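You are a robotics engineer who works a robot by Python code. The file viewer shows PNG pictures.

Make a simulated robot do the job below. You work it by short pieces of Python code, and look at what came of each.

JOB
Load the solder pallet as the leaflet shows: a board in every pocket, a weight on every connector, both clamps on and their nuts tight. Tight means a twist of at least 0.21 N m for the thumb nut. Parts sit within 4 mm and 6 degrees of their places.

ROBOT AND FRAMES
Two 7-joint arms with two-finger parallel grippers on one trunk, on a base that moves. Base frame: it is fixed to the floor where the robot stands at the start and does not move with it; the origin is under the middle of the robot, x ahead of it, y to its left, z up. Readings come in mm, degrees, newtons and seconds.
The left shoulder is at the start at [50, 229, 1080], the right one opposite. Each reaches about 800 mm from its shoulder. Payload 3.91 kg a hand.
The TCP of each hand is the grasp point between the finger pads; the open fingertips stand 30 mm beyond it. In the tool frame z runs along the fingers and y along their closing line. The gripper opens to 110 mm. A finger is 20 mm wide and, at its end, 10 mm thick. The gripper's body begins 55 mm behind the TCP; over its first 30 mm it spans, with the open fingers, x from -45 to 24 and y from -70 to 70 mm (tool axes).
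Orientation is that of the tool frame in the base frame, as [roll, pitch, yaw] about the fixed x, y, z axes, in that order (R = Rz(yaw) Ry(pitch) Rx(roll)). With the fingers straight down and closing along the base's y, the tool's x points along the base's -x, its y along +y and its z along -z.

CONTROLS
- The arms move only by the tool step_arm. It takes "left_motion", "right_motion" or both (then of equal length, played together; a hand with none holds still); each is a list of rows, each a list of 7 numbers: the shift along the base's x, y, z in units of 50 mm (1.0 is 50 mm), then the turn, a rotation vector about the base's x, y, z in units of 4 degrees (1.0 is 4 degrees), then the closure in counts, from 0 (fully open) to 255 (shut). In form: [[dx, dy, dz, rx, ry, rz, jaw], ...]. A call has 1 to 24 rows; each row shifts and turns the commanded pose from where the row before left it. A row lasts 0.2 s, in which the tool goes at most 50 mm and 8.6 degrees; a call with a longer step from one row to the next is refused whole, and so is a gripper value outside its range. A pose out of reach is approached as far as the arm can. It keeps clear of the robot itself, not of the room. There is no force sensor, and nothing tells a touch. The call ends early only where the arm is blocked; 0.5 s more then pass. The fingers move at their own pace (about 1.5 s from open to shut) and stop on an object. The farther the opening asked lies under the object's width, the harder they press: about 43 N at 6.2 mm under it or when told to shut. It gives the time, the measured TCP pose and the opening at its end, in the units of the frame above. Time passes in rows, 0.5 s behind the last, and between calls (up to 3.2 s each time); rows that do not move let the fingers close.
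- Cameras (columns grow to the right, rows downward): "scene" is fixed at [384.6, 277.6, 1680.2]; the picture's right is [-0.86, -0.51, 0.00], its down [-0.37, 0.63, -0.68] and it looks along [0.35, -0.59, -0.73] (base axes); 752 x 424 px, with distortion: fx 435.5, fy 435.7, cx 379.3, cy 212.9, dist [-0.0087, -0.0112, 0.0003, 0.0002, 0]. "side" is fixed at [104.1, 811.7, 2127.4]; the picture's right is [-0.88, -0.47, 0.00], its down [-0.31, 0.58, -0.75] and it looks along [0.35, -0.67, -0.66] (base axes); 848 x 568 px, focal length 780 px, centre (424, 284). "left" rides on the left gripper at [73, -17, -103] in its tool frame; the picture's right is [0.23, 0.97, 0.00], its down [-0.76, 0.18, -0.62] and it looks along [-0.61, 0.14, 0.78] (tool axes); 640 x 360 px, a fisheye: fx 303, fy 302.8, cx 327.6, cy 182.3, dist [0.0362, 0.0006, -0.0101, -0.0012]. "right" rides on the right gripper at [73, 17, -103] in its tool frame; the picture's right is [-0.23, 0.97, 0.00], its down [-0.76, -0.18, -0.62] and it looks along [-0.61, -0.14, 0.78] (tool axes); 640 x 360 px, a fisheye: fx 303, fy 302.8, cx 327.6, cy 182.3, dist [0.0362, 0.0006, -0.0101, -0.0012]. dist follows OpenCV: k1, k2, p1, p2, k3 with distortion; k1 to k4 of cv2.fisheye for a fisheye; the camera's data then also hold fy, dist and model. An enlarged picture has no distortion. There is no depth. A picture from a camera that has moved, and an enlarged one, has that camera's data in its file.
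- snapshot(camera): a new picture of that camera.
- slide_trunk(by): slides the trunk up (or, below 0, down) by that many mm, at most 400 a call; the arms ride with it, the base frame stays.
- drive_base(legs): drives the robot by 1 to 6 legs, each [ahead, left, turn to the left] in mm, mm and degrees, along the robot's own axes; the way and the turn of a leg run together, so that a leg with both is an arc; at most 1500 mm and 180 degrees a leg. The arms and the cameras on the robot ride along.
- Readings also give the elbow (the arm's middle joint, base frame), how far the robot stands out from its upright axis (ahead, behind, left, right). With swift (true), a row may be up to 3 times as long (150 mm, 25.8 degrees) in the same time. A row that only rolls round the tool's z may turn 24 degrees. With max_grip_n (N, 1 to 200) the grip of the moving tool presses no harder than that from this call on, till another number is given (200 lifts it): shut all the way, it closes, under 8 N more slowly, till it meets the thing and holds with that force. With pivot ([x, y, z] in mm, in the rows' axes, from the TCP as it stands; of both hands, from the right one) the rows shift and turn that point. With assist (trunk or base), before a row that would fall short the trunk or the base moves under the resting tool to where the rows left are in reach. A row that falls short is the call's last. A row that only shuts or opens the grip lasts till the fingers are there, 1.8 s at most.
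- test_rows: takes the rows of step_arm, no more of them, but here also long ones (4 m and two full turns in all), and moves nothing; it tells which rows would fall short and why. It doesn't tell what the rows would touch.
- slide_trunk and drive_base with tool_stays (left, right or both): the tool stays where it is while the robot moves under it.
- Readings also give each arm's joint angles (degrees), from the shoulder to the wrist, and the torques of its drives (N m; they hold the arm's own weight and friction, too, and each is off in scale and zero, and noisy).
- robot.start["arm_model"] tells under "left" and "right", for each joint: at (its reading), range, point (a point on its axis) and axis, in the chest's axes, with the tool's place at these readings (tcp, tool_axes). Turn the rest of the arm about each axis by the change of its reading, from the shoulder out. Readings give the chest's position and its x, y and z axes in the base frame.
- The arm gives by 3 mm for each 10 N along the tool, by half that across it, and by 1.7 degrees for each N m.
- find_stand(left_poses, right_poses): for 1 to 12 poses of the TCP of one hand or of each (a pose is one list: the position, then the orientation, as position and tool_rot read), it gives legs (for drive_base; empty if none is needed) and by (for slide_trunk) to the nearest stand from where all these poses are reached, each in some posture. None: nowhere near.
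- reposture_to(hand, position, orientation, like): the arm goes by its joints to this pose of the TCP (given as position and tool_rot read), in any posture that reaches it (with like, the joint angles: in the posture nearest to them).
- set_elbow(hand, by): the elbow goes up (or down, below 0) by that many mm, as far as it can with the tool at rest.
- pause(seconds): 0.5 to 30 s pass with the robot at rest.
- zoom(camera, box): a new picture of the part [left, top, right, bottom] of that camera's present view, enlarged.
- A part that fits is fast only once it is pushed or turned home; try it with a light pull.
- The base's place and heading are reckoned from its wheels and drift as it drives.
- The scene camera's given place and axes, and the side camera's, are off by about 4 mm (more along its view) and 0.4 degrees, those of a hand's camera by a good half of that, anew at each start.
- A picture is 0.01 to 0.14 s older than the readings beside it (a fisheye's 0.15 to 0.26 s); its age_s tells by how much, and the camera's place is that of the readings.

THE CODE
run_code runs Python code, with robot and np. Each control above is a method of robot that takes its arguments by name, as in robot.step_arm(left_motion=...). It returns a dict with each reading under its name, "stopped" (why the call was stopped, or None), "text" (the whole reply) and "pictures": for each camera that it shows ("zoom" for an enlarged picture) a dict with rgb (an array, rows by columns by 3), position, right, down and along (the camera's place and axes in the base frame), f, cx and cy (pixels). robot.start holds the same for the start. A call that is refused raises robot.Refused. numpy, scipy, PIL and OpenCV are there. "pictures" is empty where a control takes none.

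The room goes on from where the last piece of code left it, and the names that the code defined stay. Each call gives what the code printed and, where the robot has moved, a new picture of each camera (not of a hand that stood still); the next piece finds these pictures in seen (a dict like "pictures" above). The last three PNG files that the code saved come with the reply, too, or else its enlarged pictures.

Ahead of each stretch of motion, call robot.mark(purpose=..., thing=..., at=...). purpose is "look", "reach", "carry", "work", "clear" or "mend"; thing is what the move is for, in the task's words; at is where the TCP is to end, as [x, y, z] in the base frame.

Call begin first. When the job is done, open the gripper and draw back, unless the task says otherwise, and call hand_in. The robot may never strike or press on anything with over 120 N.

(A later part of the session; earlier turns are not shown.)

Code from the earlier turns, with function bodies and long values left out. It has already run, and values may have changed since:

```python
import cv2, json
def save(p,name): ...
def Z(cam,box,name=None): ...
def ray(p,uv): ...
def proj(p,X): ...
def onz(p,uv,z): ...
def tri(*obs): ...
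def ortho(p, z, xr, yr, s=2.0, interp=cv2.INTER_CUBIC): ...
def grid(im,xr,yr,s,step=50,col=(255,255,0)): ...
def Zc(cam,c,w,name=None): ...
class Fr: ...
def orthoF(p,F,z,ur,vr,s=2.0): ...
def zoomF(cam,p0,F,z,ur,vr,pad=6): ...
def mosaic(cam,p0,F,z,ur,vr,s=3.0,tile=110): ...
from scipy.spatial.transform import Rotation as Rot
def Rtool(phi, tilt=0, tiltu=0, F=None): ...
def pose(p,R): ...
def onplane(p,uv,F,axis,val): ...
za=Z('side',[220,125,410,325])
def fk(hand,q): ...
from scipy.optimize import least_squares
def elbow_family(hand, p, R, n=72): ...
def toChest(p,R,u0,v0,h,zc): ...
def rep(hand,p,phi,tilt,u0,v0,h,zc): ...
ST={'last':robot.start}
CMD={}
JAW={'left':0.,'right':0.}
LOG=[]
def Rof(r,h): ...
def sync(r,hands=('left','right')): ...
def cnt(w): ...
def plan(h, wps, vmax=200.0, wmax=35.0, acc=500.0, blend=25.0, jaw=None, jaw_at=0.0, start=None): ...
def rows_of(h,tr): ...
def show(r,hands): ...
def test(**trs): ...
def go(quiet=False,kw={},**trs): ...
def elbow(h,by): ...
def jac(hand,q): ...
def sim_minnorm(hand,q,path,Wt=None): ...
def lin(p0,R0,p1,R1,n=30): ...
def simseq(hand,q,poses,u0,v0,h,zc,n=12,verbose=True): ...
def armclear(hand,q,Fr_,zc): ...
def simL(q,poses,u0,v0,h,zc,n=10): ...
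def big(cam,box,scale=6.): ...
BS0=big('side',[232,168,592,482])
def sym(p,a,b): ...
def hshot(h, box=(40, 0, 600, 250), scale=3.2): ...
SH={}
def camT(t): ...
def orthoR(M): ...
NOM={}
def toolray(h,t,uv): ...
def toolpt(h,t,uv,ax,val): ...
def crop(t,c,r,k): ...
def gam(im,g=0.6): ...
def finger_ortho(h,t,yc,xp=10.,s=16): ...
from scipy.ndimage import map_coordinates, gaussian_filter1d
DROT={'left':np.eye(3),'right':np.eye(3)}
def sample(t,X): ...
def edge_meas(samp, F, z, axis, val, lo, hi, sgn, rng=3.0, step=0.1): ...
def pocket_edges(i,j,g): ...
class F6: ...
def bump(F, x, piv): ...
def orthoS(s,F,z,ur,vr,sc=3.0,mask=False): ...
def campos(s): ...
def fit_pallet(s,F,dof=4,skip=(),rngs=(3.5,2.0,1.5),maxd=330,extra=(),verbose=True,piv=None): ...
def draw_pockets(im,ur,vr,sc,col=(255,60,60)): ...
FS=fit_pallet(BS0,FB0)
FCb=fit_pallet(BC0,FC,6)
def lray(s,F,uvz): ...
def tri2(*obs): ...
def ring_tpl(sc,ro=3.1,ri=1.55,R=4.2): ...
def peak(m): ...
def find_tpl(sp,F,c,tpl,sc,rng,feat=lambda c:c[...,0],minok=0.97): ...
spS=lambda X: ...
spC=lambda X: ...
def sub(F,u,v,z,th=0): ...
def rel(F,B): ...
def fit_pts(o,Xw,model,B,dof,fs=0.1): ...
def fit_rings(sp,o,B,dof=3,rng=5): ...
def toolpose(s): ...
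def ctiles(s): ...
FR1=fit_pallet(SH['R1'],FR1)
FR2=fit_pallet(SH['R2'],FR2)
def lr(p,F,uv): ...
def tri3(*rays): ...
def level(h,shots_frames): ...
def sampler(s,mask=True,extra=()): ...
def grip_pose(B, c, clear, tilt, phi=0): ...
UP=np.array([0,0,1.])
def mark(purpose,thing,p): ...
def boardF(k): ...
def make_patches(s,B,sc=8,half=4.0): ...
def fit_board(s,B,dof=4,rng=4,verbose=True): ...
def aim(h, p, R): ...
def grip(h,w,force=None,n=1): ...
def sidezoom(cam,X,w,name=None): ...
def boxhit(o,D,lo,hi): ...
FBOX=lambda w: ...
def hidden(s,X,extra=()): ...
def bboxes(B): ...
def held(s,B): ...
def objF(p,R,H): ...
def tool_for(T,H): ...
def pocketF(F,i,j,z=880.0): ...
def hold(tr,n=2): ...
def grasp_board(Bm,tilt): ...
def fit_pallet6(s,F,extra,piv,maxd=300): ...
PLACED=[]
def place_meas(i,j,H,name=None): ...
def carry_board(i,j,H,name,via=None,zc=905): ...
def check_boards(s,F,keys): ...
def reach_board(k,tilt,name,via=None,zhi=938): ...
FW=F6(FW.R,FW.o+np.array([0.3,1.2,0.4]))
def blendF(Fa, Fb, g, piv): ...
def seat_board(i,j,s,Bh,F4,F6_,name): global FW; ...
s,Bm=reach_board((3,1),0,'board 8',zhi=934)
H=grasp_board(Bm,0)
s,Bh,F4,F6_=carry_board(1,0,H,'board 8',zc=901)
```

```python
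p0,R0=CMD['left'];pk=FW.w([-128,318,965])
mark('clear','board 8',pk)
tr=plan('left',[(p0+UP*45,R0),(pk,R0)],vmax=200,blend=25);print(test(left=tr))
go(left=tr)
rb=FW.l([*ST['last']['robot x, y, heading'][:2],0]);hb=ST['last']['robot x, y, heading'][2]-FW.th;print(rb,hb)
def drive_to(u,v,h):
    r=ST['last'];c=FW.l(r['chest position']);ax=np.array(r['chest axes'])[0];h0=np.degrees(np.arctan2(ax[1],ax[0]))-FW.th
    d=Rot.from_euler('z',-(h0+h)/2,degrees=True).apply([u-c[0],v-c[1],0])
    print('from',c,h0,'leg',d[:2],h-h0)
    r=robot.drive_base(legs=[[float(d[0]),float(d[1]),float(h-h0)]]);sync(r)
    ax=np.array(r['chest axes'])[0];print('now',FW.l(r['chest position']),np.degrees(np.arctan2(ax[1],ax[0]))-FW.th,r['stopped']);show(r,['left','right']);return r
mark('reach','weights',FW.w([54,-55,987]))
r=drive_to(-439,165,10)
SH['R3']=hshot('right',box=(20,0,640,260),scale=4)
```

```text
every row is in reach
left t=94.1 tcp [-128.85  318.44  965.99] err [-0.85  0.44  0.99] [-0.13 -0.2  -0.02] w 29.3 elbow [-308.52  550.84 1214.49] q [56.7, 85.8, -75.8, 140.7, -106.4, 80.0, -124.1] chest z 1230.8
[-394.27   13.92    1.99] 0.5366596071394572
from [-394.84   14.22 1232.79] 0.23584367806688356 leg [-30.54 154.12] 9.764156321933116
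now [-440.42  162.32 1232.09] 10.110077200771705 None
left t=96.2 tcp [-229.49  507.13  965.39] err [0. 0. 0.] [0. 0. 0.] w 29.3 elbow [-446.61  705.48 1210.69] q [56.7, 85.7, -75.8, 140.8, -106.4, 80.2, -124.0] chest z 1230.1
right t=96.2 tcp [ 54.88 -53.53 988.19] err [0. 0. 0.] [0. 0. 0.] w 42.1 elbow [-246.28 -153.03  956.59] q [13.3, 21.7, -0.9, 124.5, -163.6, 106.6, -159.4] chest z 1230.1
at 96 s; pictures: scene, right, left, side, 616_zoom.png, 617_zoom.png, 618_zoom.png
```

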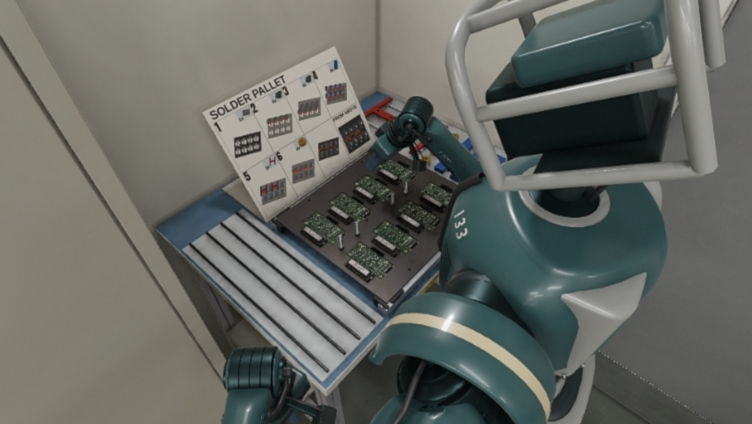

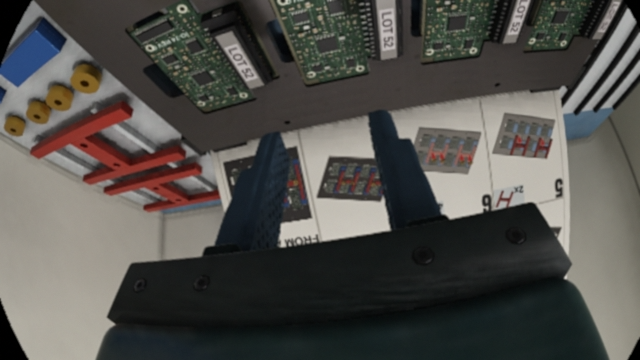

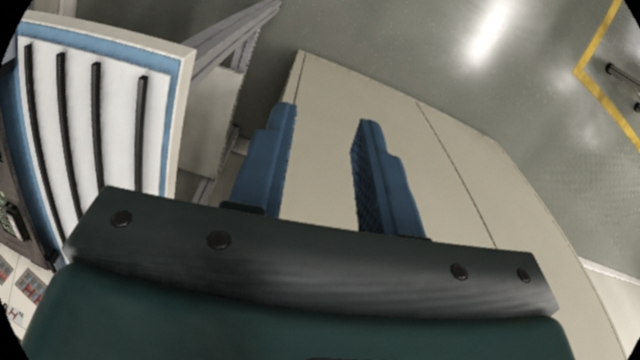

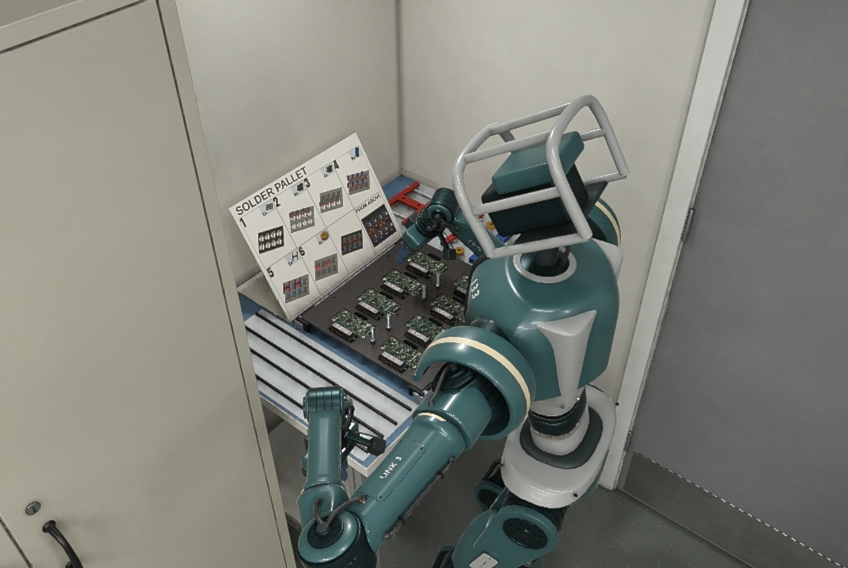

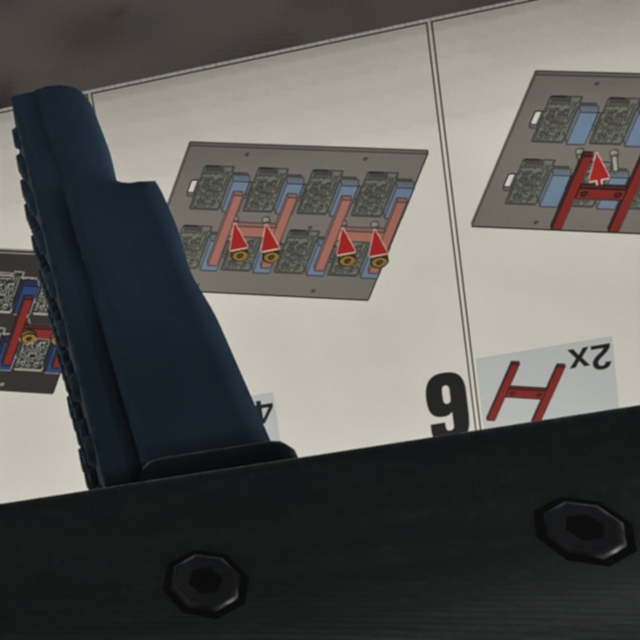

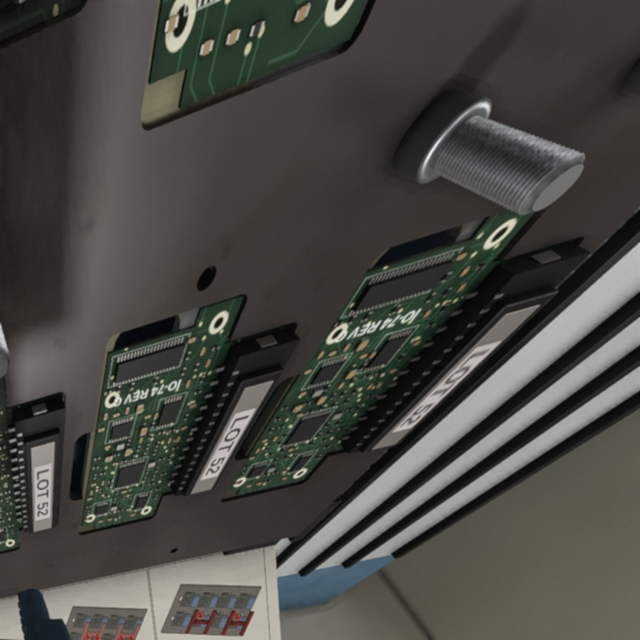

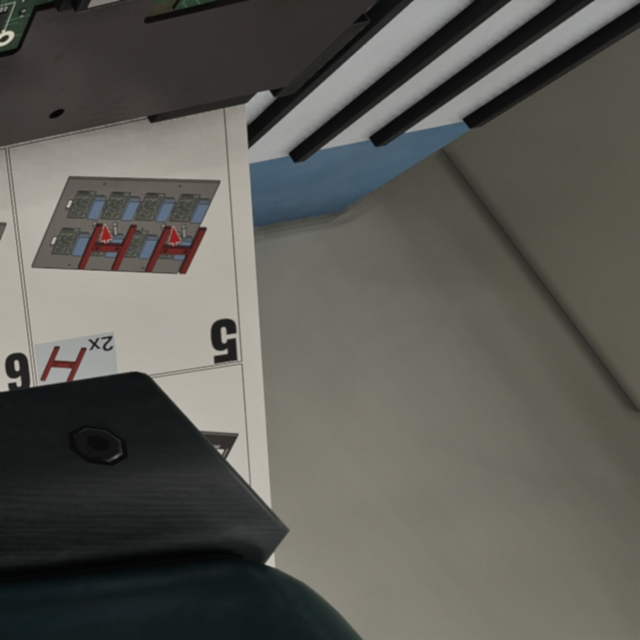

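```python
def placed_boxes(F): return [b for k in PLACED for b in bboxes(pocketF(F,*k,879.5))[1:]]
FR3=fit_pallet(SH['R3'],FW,4,extra=placed_boxes(FW),rngs=(5,3.5,2,1.5));FR3b=fit_pallet(SH['R3'],FR3,6,extra=placed_boxes(FR3),rngs=(1.5,1.5))
BS1=big('side',[320,235,480,385]);BC1=big('scene',[295,150,460,285])
BP={}
for k in sorted(PLACED):
    out=[]
    for s,F in ((BS1,FS),(BC1,FCb)):
        B,n,e=fit_rings(lambda X:sample(s,X),campos(s),pocketF(F,*k,879.5),3,3)
        out.append((rel(pocketF(F,*k,879.5),B)[[0,1,3]] if B else None,n,None if e is None else round(float(e),2)))
    print(k,out);g=[o[0] for o in out if o[1]>=3 and o[2]<0.3];BP[k]=np.mean(g,0) if g else None
check_boards(SH['R3'],FR3b,[(0,0),(0,1),(0,2),(0,3)])
# wall corner
def raw_l(s,F,uv):
    p,Rt=toolpose(s);h=s['h'];M=Rt@DROT[h]@NOM[h][1];c=dict(s['raw']);c.update(position=campos(s),right=M[:,0],down=M[:,1],along=M[:,2]);return lr(c,F,uv)
def flat(r): return np.r_[r[0][:2],0],np.r_[r[1][:2],0]/np.linalg.norm(r[1][:2])
print('corner',tri3(flat(lr(za,FS,(668,100))),flat(raw_l(SH['R2'],FR2,(304,220))),flat(raw_l(SH['R3'],FR3,(161.5,235)))))
ur=(-200,80);vr=(-440,-210)
ims=[grid(orthoS(s,F,869,ur,vr,3),ur,vr,3,20) for s,F in ((BS0,FS),(SH['R1'],FR1))]
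save(np.hstack(ims),'a.png')
ur=(-150,150);vr=(-200,200)
save(gam(draw_pockets(orthoS(BC1,FCb,881,ur,vr,3),ur,vr,3),0.8),'b.png')
```

```text
pallet fit n 55 (u 30, v 25) inl 48 mad 0.065 centre [ 759.64 -373.07  879.14] yaw -10.42 tilt [0. 0.]
pallet fit n 53 (u 29, v 24) inl 45 mad 0.057 centre [ 759.64 -373.08  879.27] yaw -10.40 tilt [-0.07  0.04]
(0, 0) [(array([-0.54, -0.61,  0.31]), 4, 0.1), (array([-0.55, -0.59,  0.31]), 4, 0.11)]
(0, 1) [(array([-0.  ,  0.36,  0.11]), 3, 0.08), (array([0.03, 0.4 , 0.08]), 4, 0.11)]
(0, 2) [(array([0.32, 0.71, 0.08]), 4, 0.09), (array([0.36, 0.74, 0.07]), 4, 0.08)]
(0, 3) [(array([-0.96, -1.73,  0.03]), 3, 0.08), (array([-0.85, -1.73, -0.02]), 3, 0.05)]
(1, 0) [(array([-0.43, -0.9 ,  0.1 ]), 4, 0.06), (array([-0.46, -0.86,  0.12]), 4, 0.1)]
(1, 1) [(array([ 0.45, -0.27,  0.21]), 3, 0.11), (array([ 0.43, -0.18,  0.13]), 4, 0.06)]
(1, 2) [(array([ 0.81, -0.55, -0.15]), 3, 0.17), (array([ 0.77, -0.51, -0.06]), 4, 0.12)]
(1, 3) [(array([-0.24,  0.06,  0.06]), 2, 0.0), (array([-0.24,  0.11,  0.02]), 2, 0.01)]
(0, 0) [-0.42 -0.21 -0.71  0.3 ]
(0, 1) [ 0.08  0.72 -0.52  0.04]
(0, 2) [ 0.54  0.94 -0.64  0.04]
(0, 3) [-0.8  -1.82 -0.61  0.02]
corner (array([ 416.  , -456.69,    0.  ]), [1.01, 0.47, 1.44])
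at 96 s; pictures: a.png, b.png
```

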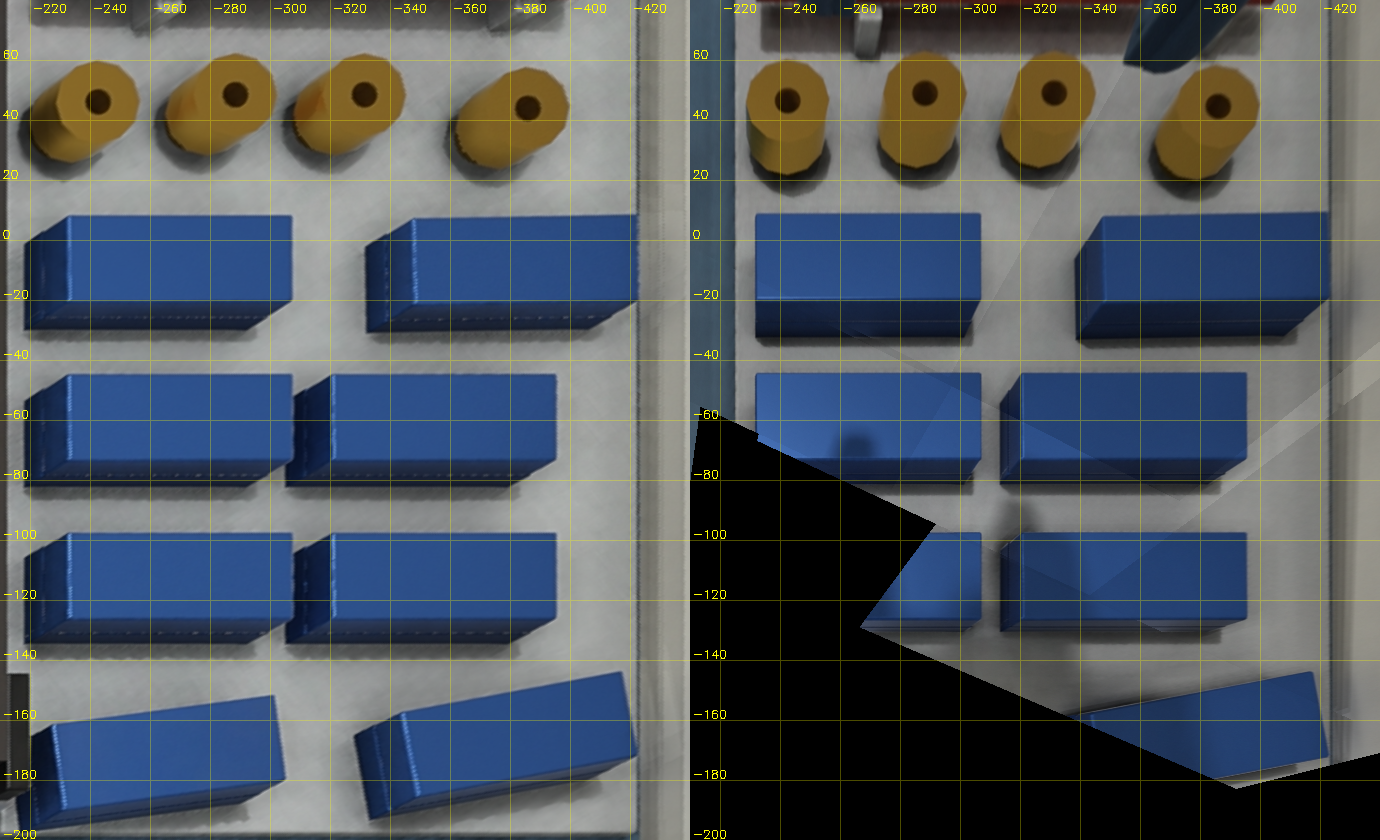

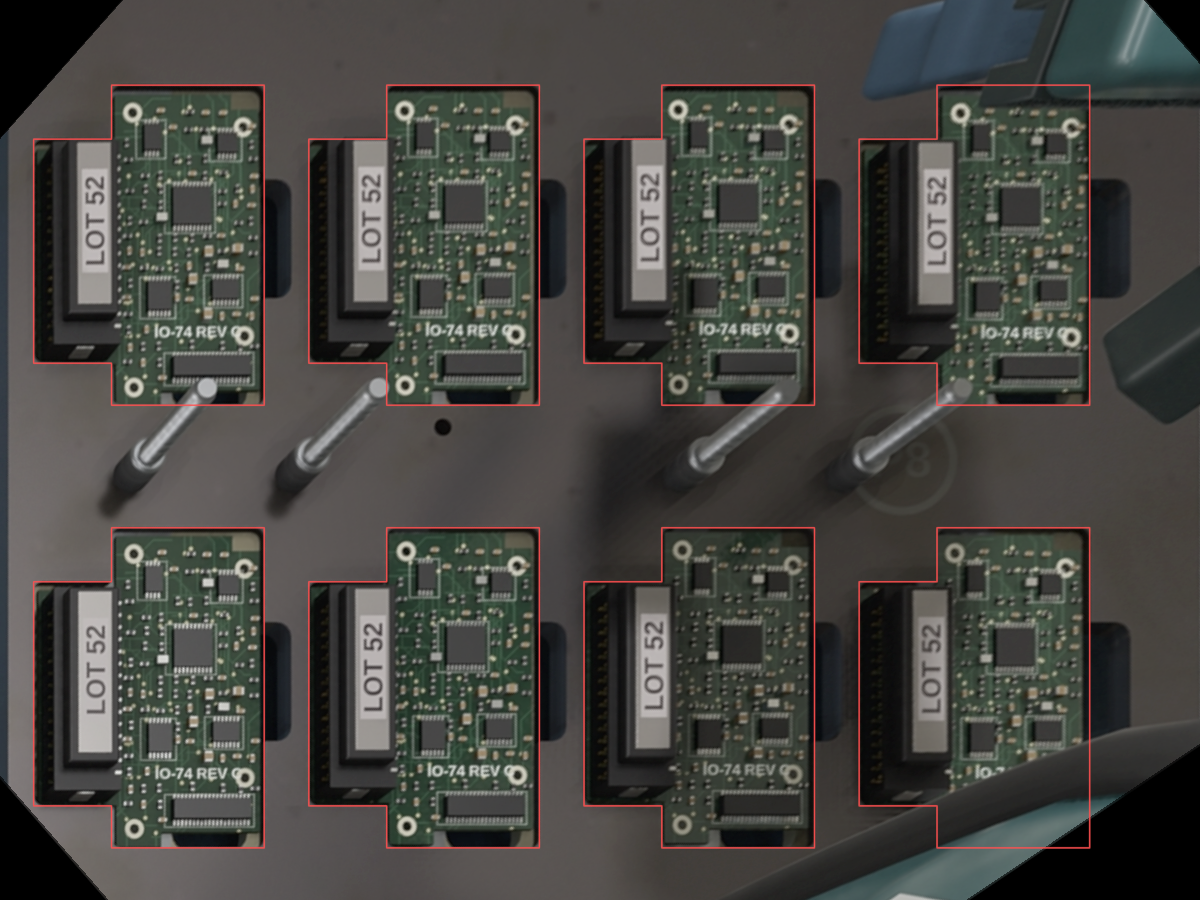

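```python
BP[1,3]=np.array([-0.24,0.08,0.04])
FR2b=fit_pallet(SH['R2'],FR2,6,verbose=False);FR1b=fit_pallet(SH['R1'],FR1,6,verbose=False)
level('right',[(SH['R1'],FR1b),(SH['R2'],FR2b),(SH['R3'],FR3b),(SH['R3'],FR3b)])
FW=fit_pallet(SH['R3'],FR3,4,extra=placed_boxes(FR3),rngs=(2,1.5))
def cross50(sp,B,P,out,along,half,rng,feat,minstep):
    t=np.arange(-rng,rng+1e-6,0.08);a=np.linspace(-half,half,max(int(half*5),5))
    X=np.array(P)+t[None,:,None]*np.array(out)+a[:,None,None]*np.array(along)
    c,ok=sp(B.w(X))
    if not ok.all(): return None
    f=feat(c.mean(0));g=-gaussian_filter1d(f,2.0,order=1)
    fn=f/(c.mean(0).sum(1)+20);gn=-gaussian_filter1d(fn,2.0,order=1)
    k=int(np.argmax(gn));w=7
    if k<w or k>len(t)-w-1: return None
    hi,lo=f[k-w],f[k+w]
    if hi-lo<minstep or lo>0.55*hi: return None
    seg=f[k-w:k+w+1];x=np.sum(np.clip((seg-lo)/(hi-lo),0,1))-0.5
    return t[k-w]+x*0.08
WD=dict(a=37.4,b=14.2,sk=0.25,h=14.0,hs=8.0)
blue=lambda c:c[...,2]-c[...,0]
def edge_fit(o,obs,B,dof,prior=None):
    # obs: (world point on the ray, model point, outward direction)
    Xw=np.array([x[0] for x in obs]);M=np.array([x[1] for x in obs]);N=np.array([x[2] for x in obs])
    def res(x):
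        xx=np.r_[x[:2],0,x[2]] if dof==3 else x
        B2=bump(B,xx,[0,0,0]);ol=B2.l(o);d=B2.l(Xw)-ol;Y=ol+d*((M[:,2]-ol[2])/d[:,2])[:,None]
        r=((Y-M)*N).sum(1)
        return np.r_[r,0.003*x] if dof<6 else np.r_[r,0.003*x[:4],0.05*x[4:]]
    so=least_squares(res,np.zeros(dof),loss='soft_l1',f_scale=0.07);x=so.x
    return bump(B,np.r_[x[:2],0,x[2]] if dof==3 else x,[0,0,0]),so.fun[:len(obs)]
def fit_weight(s,B,dof=4,rngs=(4.5,1.5,1.2),verbose=True,extra=()):
    sp=sampler(s,True,extra) if 'tiles' in s else (lambda X:sample(s,X));o=campos(s)
    for rng in rngs:
        obs=[];ol=B.l(o)
        for ax,sg in ((0,1),(0,-1),(1,1),(1,-1)):
            hs=(WD['a'],WD['b']);N=np.zeros(3);N[ax]=sg;A=np.zeros(3);A[1-ax]=1
            d,z=max([(hs[ax],0.),(hs[ax]+WD['sk'],-WD['hs']),(hs[ax]+WD['sk'],-WD['h'])],key=lambda c:(c[0]-sg*ol[ax])/(ol[2]-c[1]))
            Lh=hs[1-ax]-2;n=int(Lh/2.2)
            for a in (np.arange(n)+0.5)*2*Lh/n-Lh:
                P=N*d+A*a+[0,0,z];e=cross50(sp,B,P,N,A,1.8,rng,blue,9)
                if e is not None: obs.append((B.w(P+N*e),P,N,(ax,sg,z)))
        B,r_=edge_fit(o,obs,B,dof)
    if verbose:
        ks=sorted(set(x[3] for x in obs));print('weight fit',' '.join('%s n%d %.2f'%(k,sum(x[3]==k for x in obs),np.median([e for e,x in zip(r_,obs) if x[3]==k])) for k in ks),'mad %.3f'%np.median(abs(r_)))
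    return B
WTS=[(-6.5,-269.3,-90),(-6.5,-384.3,-89),(-59.5,-269.3,-90),(-59.5,-357.3,-90),(-112.3,-269.3,-90),(-112.3,-357.3,-90),(-171,-265.5,-82.6),(-165,-382.5,-79.3)]
ZW=869.7
for n_,w in enumerate(WTS):
    B=fit_weight(BS0,sub(FS,w[0],w[1],ZW,w[2]),3,(2,1.2));e=rel(FS,B);print(e[:4]);WTS[n_]=(e[0],e[1],e[3])
for w in WTS[:2]:
    B=fit_weight(SH['R1'],sub(FR1,w[0],w[1],ZW,w[2]),4);print(rel(FR1,B)[:4])
```

```text
right levelled by [-0.03 -0.06  0.02] [0.63 0.48 2.47]
pallet fit n 53 (u 29, v 24) inl 46 mad 0.081 centre [ 759.76 -372.94  879.21] yaw -10.45 tilt [0. 0.]
weight fit (0, -1, -14.0) n5 -0.29 (0, 1, 0.0) n5 -0.28 (1, -1, -14.0) n16 -0.11 (1, 1, 0.0) n16 -0.12 mad 0.124
[  -6.44 -269.08  869.7   -89.99]
weight fit (0, -1, -14.0) n5 -0.21 (0, 1, 0.0) n5 -0.22 (1, -1, -14.0) n16 -0.12 (1, 1, 0.0) n16 -0.11 mad 0.117
[  -6.8  -384.28  869.7   -89.05]
weight fit (0, -1, -14.0) n5 -0.05 (0, 1, 0.0) n1 -0.53 (1, -1, -14.0) n16 -0.06 (1, 1, 0.0) n16 -0.05 mad 0.052
[ -59.32 -269.38  869.7   -90.02]
weight fit (0, -1, -14.0) n1 -0.48 (0, 1, 0.0) n5 -0.03 (1, -1, -14.0) n16 -0.10 (1, 1, 0.0) n16 -0.06 mad 0.065
[ -59.31 -356.83  869.7   -89.96]
weight fit (0, -1, -14.0) n5 -0.03 (0, 1, 0.0) n1 -0.52 (1, -1, -14.0) n16 -0.06 (1, 1, 0.0) n16 -0.05 mad 0.050
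[-112.19 -269.39  869.7   -90.03]
weight fit (0, -1, -14.0) n1 -0.55 (0, 1, 0.0) n5 -0.04 (1, -1, -14.0) n16 -0.06 (1, 1, 0.0) n16 -0.08 mad 0.057
[-112.21 -356.85  869.7   -90.03]
weight fit (0, -1, -14.0) n2 -0.51 (0, 1, 0.0) n5 -0.03 (1, -1, -14.0) n16 0.02 (1, 1, 0.0) n16 0.02 mad 0.029
[-171.06 -265.17  869.7   -82.42]
weight fit (0, -1, -14.0) n5 -0.23 (0, 1, 0.0) n5 -0.28 (1, -1, -14.0) n16 0.02 (1, 1, 0.0) n16 0.03 mad 0.034
[-164.9  -382.17  869.7   -79.47]
weight fit (0, -1, -8.0) n5 -0.21 (0, 1, 0.0) n5 -0.22 (1, -1, -14.0) n16 0.06 (1, 1, 0.0) n16 0.04 mad 0.054
[  -6.32 -269.05  870.04  -89.96]
weight fit (0, -1, -14.0) n5 0.03 (0, 1, 0.0) n5 0.15 (1, -1, -14.0) n16 -0.04 (1, 1, 0.0) n16 -0.02 mad 0.030
[  -6.58 -384.33  870.04  -88.99]
at 96 s; pictures: none, as the robot has not moved
```

```python
WD['a']=37.25;OPEN_W=38.5
def weightF(n): w=WTS[n];return sub(FW,w[0],w[1],869.9,w[2])
def run(h,w,**k):
    tr=hold(plan(h,w,**k));t=test(**{h:tr})
    if 'every row' not in t: raise RuntimeError(t)
    return go(**{h:tr})
def reach_weight(n,tilt,via=None,zhi=945):
    B=weightF(n);p,R=grip_pose(B,[0,0,-14],3.0,tilt);p0,R0=CMD['right'];mark('reach','weight %d'%(n+1),p)
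    hi=FW.w([0,0,zhi])[2];w=[]
    if p0[2]<hi-3: w.append(([p0[0],p0[1],hi],R0))
    for x,fr in (via or []):
        w.append((FW.w([*x,zhi]),Rot.from_rotvec(fr*Rot.from_matrix(R@R0.T).as_rotvec()).as_matrix()@R0))
    w+=[([p[0],p[1],hi-10],R),(p+UP*22,R)]
    r=run('right',w,vmax=230,wmax=40,acc=450,blend=16,jaw=cnt(OPEN_W) if abs(JAW['right']-cnt(OPEN_W))>6 else None,jaw_at=0.2)
    s=hshot('right',box=(200,0,470,230),scale=4)
    Bm=fit_weight(s,B,4);print('found',rel(B,Bm)[:4])
    return s,Bm
B=weightF(0);p,R=grip_pose(B,[0,0,-14],3.0,10)
mark('reach','weight 1',p)
tr=hold(plan('right',[(p+UP*55,R),(p+UP*22,R)],vmax=200,wmax=38,acc=450,blend=16,jaw=cnt(OPEN_W)));print(len(tr),test(right=tr))
r=go(right=tr)
s=hshot('right',box=(200,0,470,230),scale=4)
Bm=fit_weight(s,B,4);print('found',rel(B,Bm)[:4])
save(grid(gam(orthoS(s,Bm,0,(-60,60),(-50,50),7,True),0.8),(-60,60),(-50,50),7,10),'a.png')
```

```text
18 every row is in reach
right t=100.0 tcp [  -6.72 -263.85  912.29] err [-0.28  0.01  0.11] [-0.    0.1   0.02] w 38.3 elbow [-294.38 -317.41 1078.39] q [-3.2, 59.5, 3.5, 103.1, -129.4, 99.8, -71.6] chest z 1231.1
Traceback (most recent call last):
  File "code56", line 42, in fit_weight
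    B,r_=edge_fit(o,obs,B,dof)
         ~~~~~~~~^^^^^^^^^^^^^
  File "code56", line 29, in edge_fit
    so=least_squares(res,np.zeros(dof),loss='soft_l1',f_scale=0.07);x=so.x
  File "code56", line 26, in res
    B2=bump(B,xx,[0,0,0]);ol=B2.l(o);d=B2.l(Xw)-ol;Y=ol+d*((M[:,2]-ol[2])/d[:,2])[:,None]
                                       ~~~~^^^^
  File "code28", line 6, in l
    def l(s,p): return (np.array(p,float)-s.o)@s.R
                        ~~~~~~~~~~~~~~~~~^~~~
ValueError: operands could not be broadcast together with shapes (0,) (3,)
at 100 s; pictures: scene, right, side, 634_zoom.png, 635_zoom.png, 636_zoom.png
```

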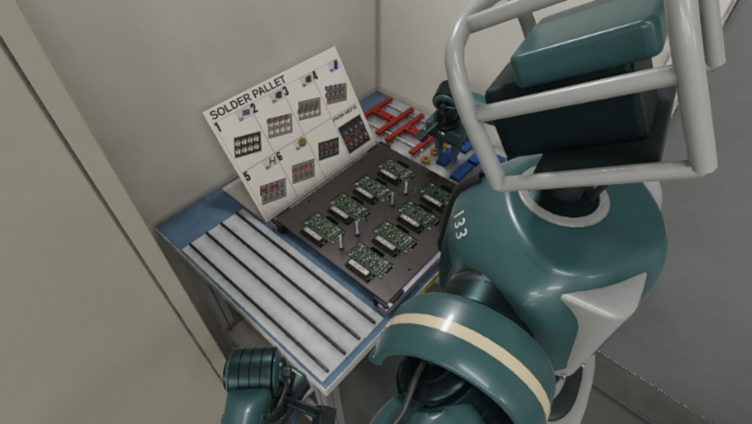

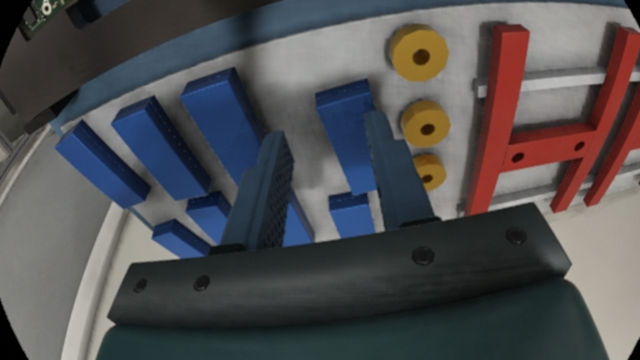

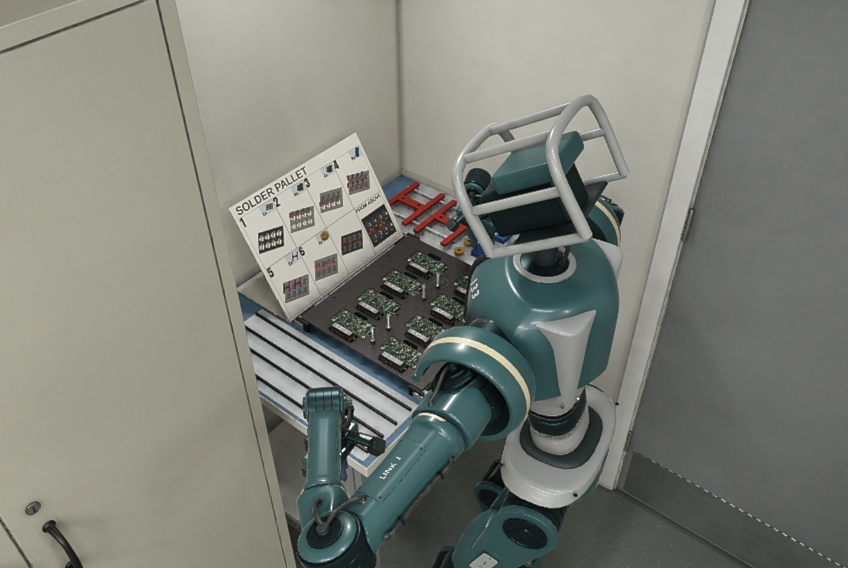

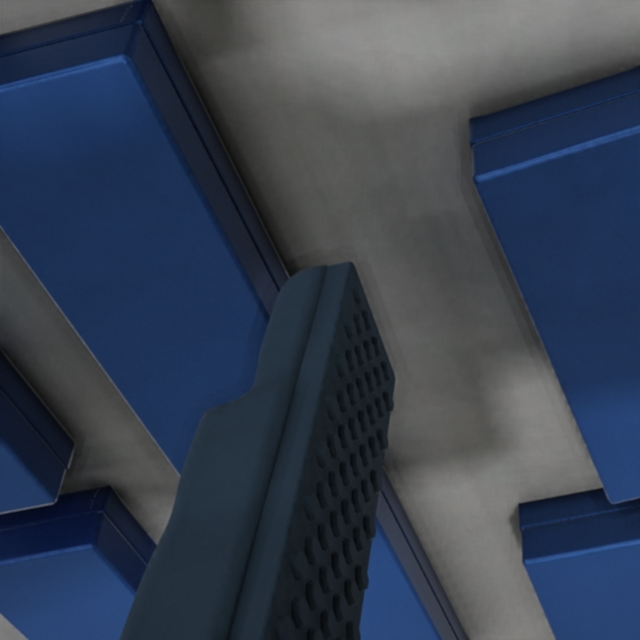

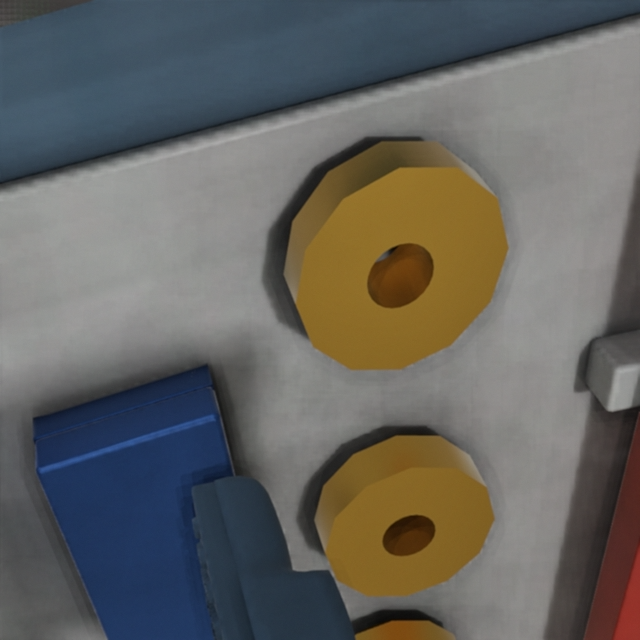

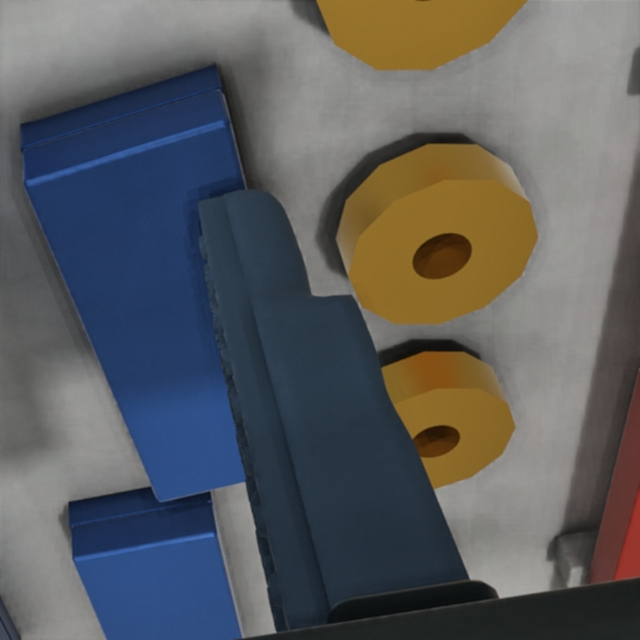

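```python
s=hshot('right',box=(0,0,640,250),scale=4)
ur=(-140,140);vr=(-420,-140)
save(grid(gam(orthoS(s,FW,869.9,ur,vr,4,True),0.8),ur,vr,4,20),'a.png')
print(FW.l(campos(s)),FW.l(s['tiles'][0]['position']),CMD['right'][0],ST['last']['right_position'],ST['last']['right_tool_rot'],ST['last']['robot x, y, heading'],ST['last']['chest axes'])
```

```text
[  11.04 -173.9   997.79] [  10.38 -174.07  999.19] [ 705.57 -631.26  910.39] [705.3, -631.2, 910.5] [-179.9, 10.0, 79.6] [355.3, -132.7, -0.3] [[1.0, -0.0055, 0.0], [0.0055, 1.0, 0.0], [0.0, 0.0, 1.0]]
at 100 s; pictures: a.png
```

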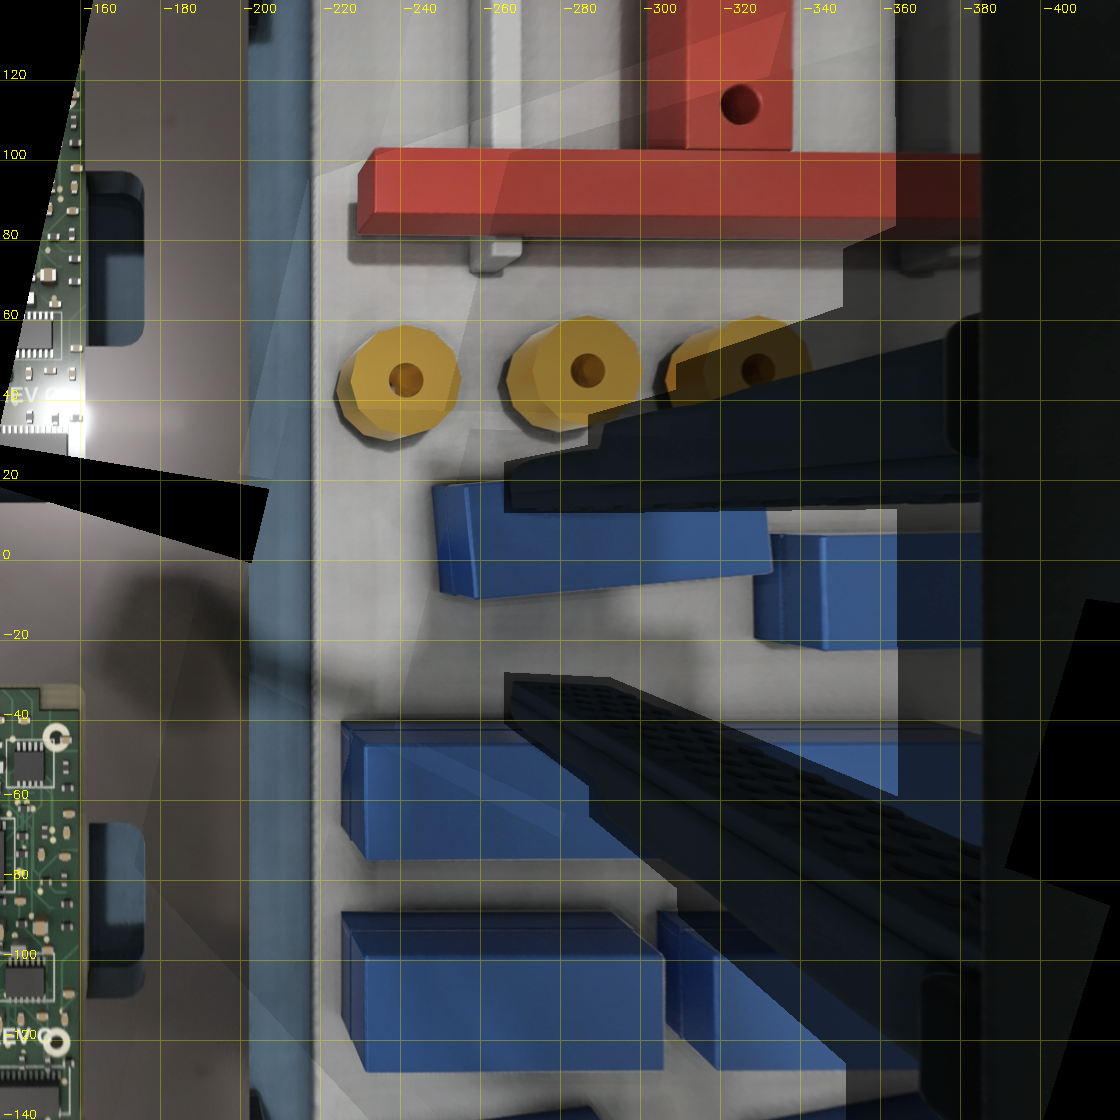

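```python
SH['R4']=s
save(grid(gam(orthoS(SH['R3'],FW,869.9,ur,vr,3,True),0.8),ur,vr,3,20),'a.png')
for l in LOG[-1:]: print(l['text'])
print([ (np.round(FW.l(x[0])),round(x[2])) for x in tr])
```

```text
time_s: 100.0
left_position: [625.1, 168.9, 963.0]
left_tool_rot: [179.8, -0.1, 179.6]
left_gripper_width: 29.3
left_joint angles: [56.6, 85.7, -75.8, 140.7, -106.5, 80.1, -123.9]
left_joint torques: [3.32, 4.8, 4.49, -0.28, -0.07, -0.03, 0.05]
left_elbow: [447.6, 404.3, 1210.7]
right_position: [705.3, -631.2, 910.5]
right_tool_rot: [-179.9, 10.0, 79.6]
right_gripper_width: 38.3
right_joint angles: [-3.2, 59.5, 3.5, 103.1, -129.4, 99.8, -71.6]
right_joint torques: [5.64, 10.88, 5.04, 2.92, -0.24, -0.15, 0.07]
right_elbow: [412.7, -631.7, 1076.6]
right joints allow a turn about the tool's z of: [260.0, -110.0]
trunk travel left (down, up): [-450.0, 53.0]
robot x, y, heading: [355.3, -132.7, -0.3]
stands out: [416.0, 295.0, 599.0, 562.0]
chest position: [354.2, -132.9, 1231.1]
chest axes: [[1.0, -0.0055, 0.0], [0.0055, 1.0, 0.0], [0.0, 0.0, 1.0]]
[(array([ 52., -57., 987.]), 166), (array([ 49., -67., 985.]), 166), (array([ 44., -83., 982.]), 166), (array([  40., -100.,  979.]), 166), (array([  35., -116.,  975.]), 166), (array([  30., -133.,  972.]), 166), (array([  26., -149.,  968.]), 166), (array([  21., -166.,  965.]), 166), (array([  17., -182.,  962.]), 166), (array([  12., -199.,  958.]), 166), (array([   7., -215.,  955.]), 166), (array([   3., -232.,  952.]), 166), (array([  -2., -248.,  948.]), 166), (array([  -6., -262.,  941.]), 166), (array([  -6., -264.,  920.]), 166), (array([  -6., -264.,  912.]), 166), (array([  -6., -264.,  912.]), 166), (array([  -6., -264.,  912.]), 166)]
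at 100 s; pictures: a.png
```

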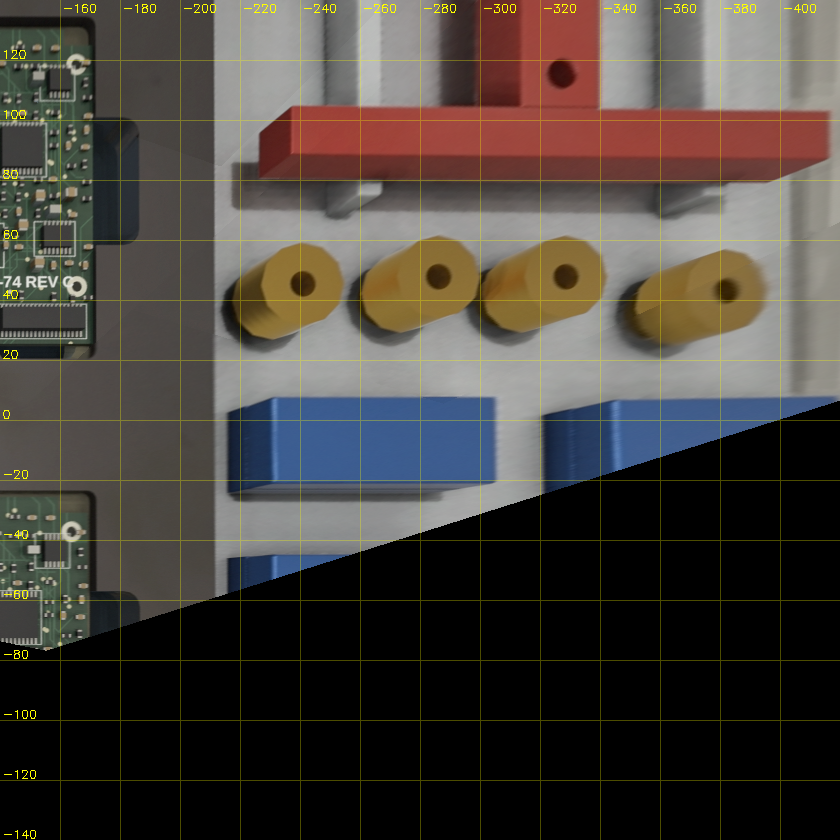

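```python
Bm=fit_weight(s,sub(FW,7.5,-296,869.9,-85),4);print(rel(FW,Bm)[:4])
for n_ in (1,2,4,6):
    try: print(n_,rel(weightF(n_),fit_weight(s,weightF(n_),4))[:4])
    except Exception as ex: print(n_,'not seen')
ur=(-40,75);vr=(-370,-215)
im=gam(orthoS(s,FW,869.9,ur,vr,7,False),0.8)
P=FW.l(Bm.w([[37.25,14.2,0],[37.25,-14.2,0],[-37.25,-14.2,0],[-37.25,14.2,0]]))
cv2.polylines(im,[np.round(np.stack([(vr[1]-P[:,1])*7,(ur[1]-P[:,0])*7],1)).astype(np.int32)],True,(255,60,60),1)
save(grid(im,ur,vr,7,10),'a.png')
BC1=big('scene',[295,150,460,285])
for k in sorted(PLACED):
    B,n,e=fit_rings(lambda X:sample(BC1,X),campos(BC1),pocketF(FCb,*k,879.5),3,3);print(k,n,rel(pocketF(FCb,*k,879.5),B)[[0,1,3]]-BP[k] if B else None)
```

```text
weight fit (0, -1, -14.0) n5 -0.03 (0, 1, 0.0) n2 -0.05 (1, -1, 0.0) n16 0.00 (1, 1, -8.0) n3 0.26 mad 0.030
[   7.72 -294.48  869.89  -84.8 ]
weight fit (0, -1, -14.0) n3 0.01 (1, -1, 0.0) n3 0.00 (1, 1, -14.0) n7 -0.02 mad 0.067
1 [ 1.15 -1.86 -2.13 -0.64]
weight fit (0, -1, -14.0) n5 0.01 (1, -1, 0.0) n14 -0.00 (1, 1, -14.0) n9 -0.03 mad 0.028
2 [-1.37 -0.54  0.93  0.33]
weight fit (0, -1, -14.0) n5 -0.15 (0, 1, 0.0) n5 -0.17 (1, -1, 0.0) n16 0.08 (1, 1, -14.0) n15 0.08 mad 0.089
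4 [-1.19 -0.93  0.3   0.38]
weight fit (0, -1, -14.0) n4 -0.31 (0, 1, 0.0) n5 -0.10 (1, -1, 0.0) n16 0.05 (1, 1, -14.0) n15 0.05 mad 0.056
6 [-1.18  0.03  0.81  0.51]
(0, 0) 4 [-0.    0.01  0.  ]
(0, 1) 4 [ 0.02  0.02 -0.02]
(0, 2) 4 [ 0.02  0.02 -0.01]
(0, 3) 3 [ 0.05  0.   -0.02]
(1, 0) 4 [-0.01  0.02  0.01]
(1, 1) 4 [-0.01  0.05 -0.04]
(1, 2) 4 [-0.02  0.    0.03]
(1, 3) 2 [0.01 0.   0.01]
at 100 s; pictures: a.png
```

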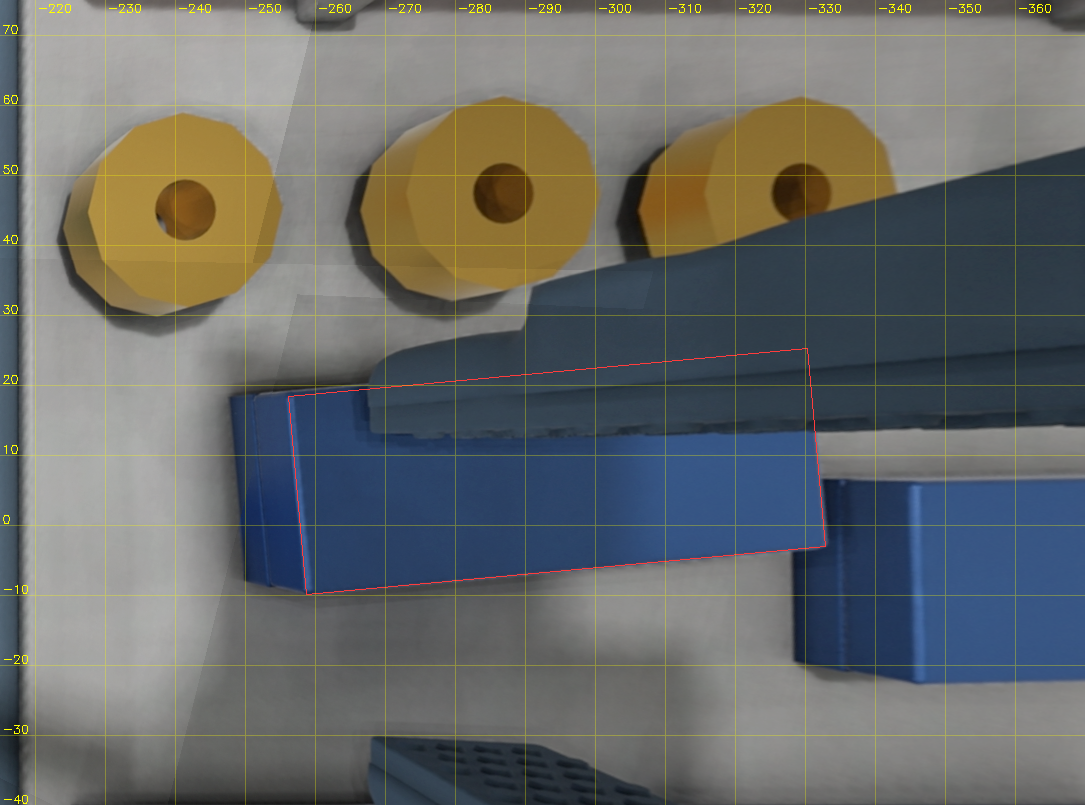

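```python
FW=F6(FW.R,FW.o+FW.R@np.array([-0.6,0.4,0.2]))
GW=np.array([16,-0.3,-14.]);p,R=grip_pose(Bm,GW,3.0,10);p,R=aim('right',p,R)
mark('reach','weight 1',p)
run('right',[(p+UP*24,R),(p+UP*16,R)],vmax=90,acc=250,blend=5,jaw=cnt(34))
s=hshot('right',box=(200,0,470,230),scale=4)
B2=fit_weight(s,Bm,4);print('found',rel(Bm,B2)[:4]);Bm=B2
Z('right',[280,30,460,210],'a.png');
```

```text
right t=101.5 tcp [   8.46 -306.92  905.39] err [-0.54 -1.26 -0.58] [-0.02  0.27  0.13] w 34.1 elbow [-290.01 -322.81 1091.59] q [-3.3, 62.5, 3.7, 95.2, -127.3, 93.8, -82.7] chest z 1231.1
weight fit (0, -1, -14.0) n5 -0.03 (0, 1, 0.0) n5 -0.04 (1, -1, 0.0) n16 0.03 (1, 1, -14.0) n12 0.04 mad 0.033
found [-0.02  0.78 -0.51 -0.13]
at 102 s; pictures: scene, right, side, a.png
```

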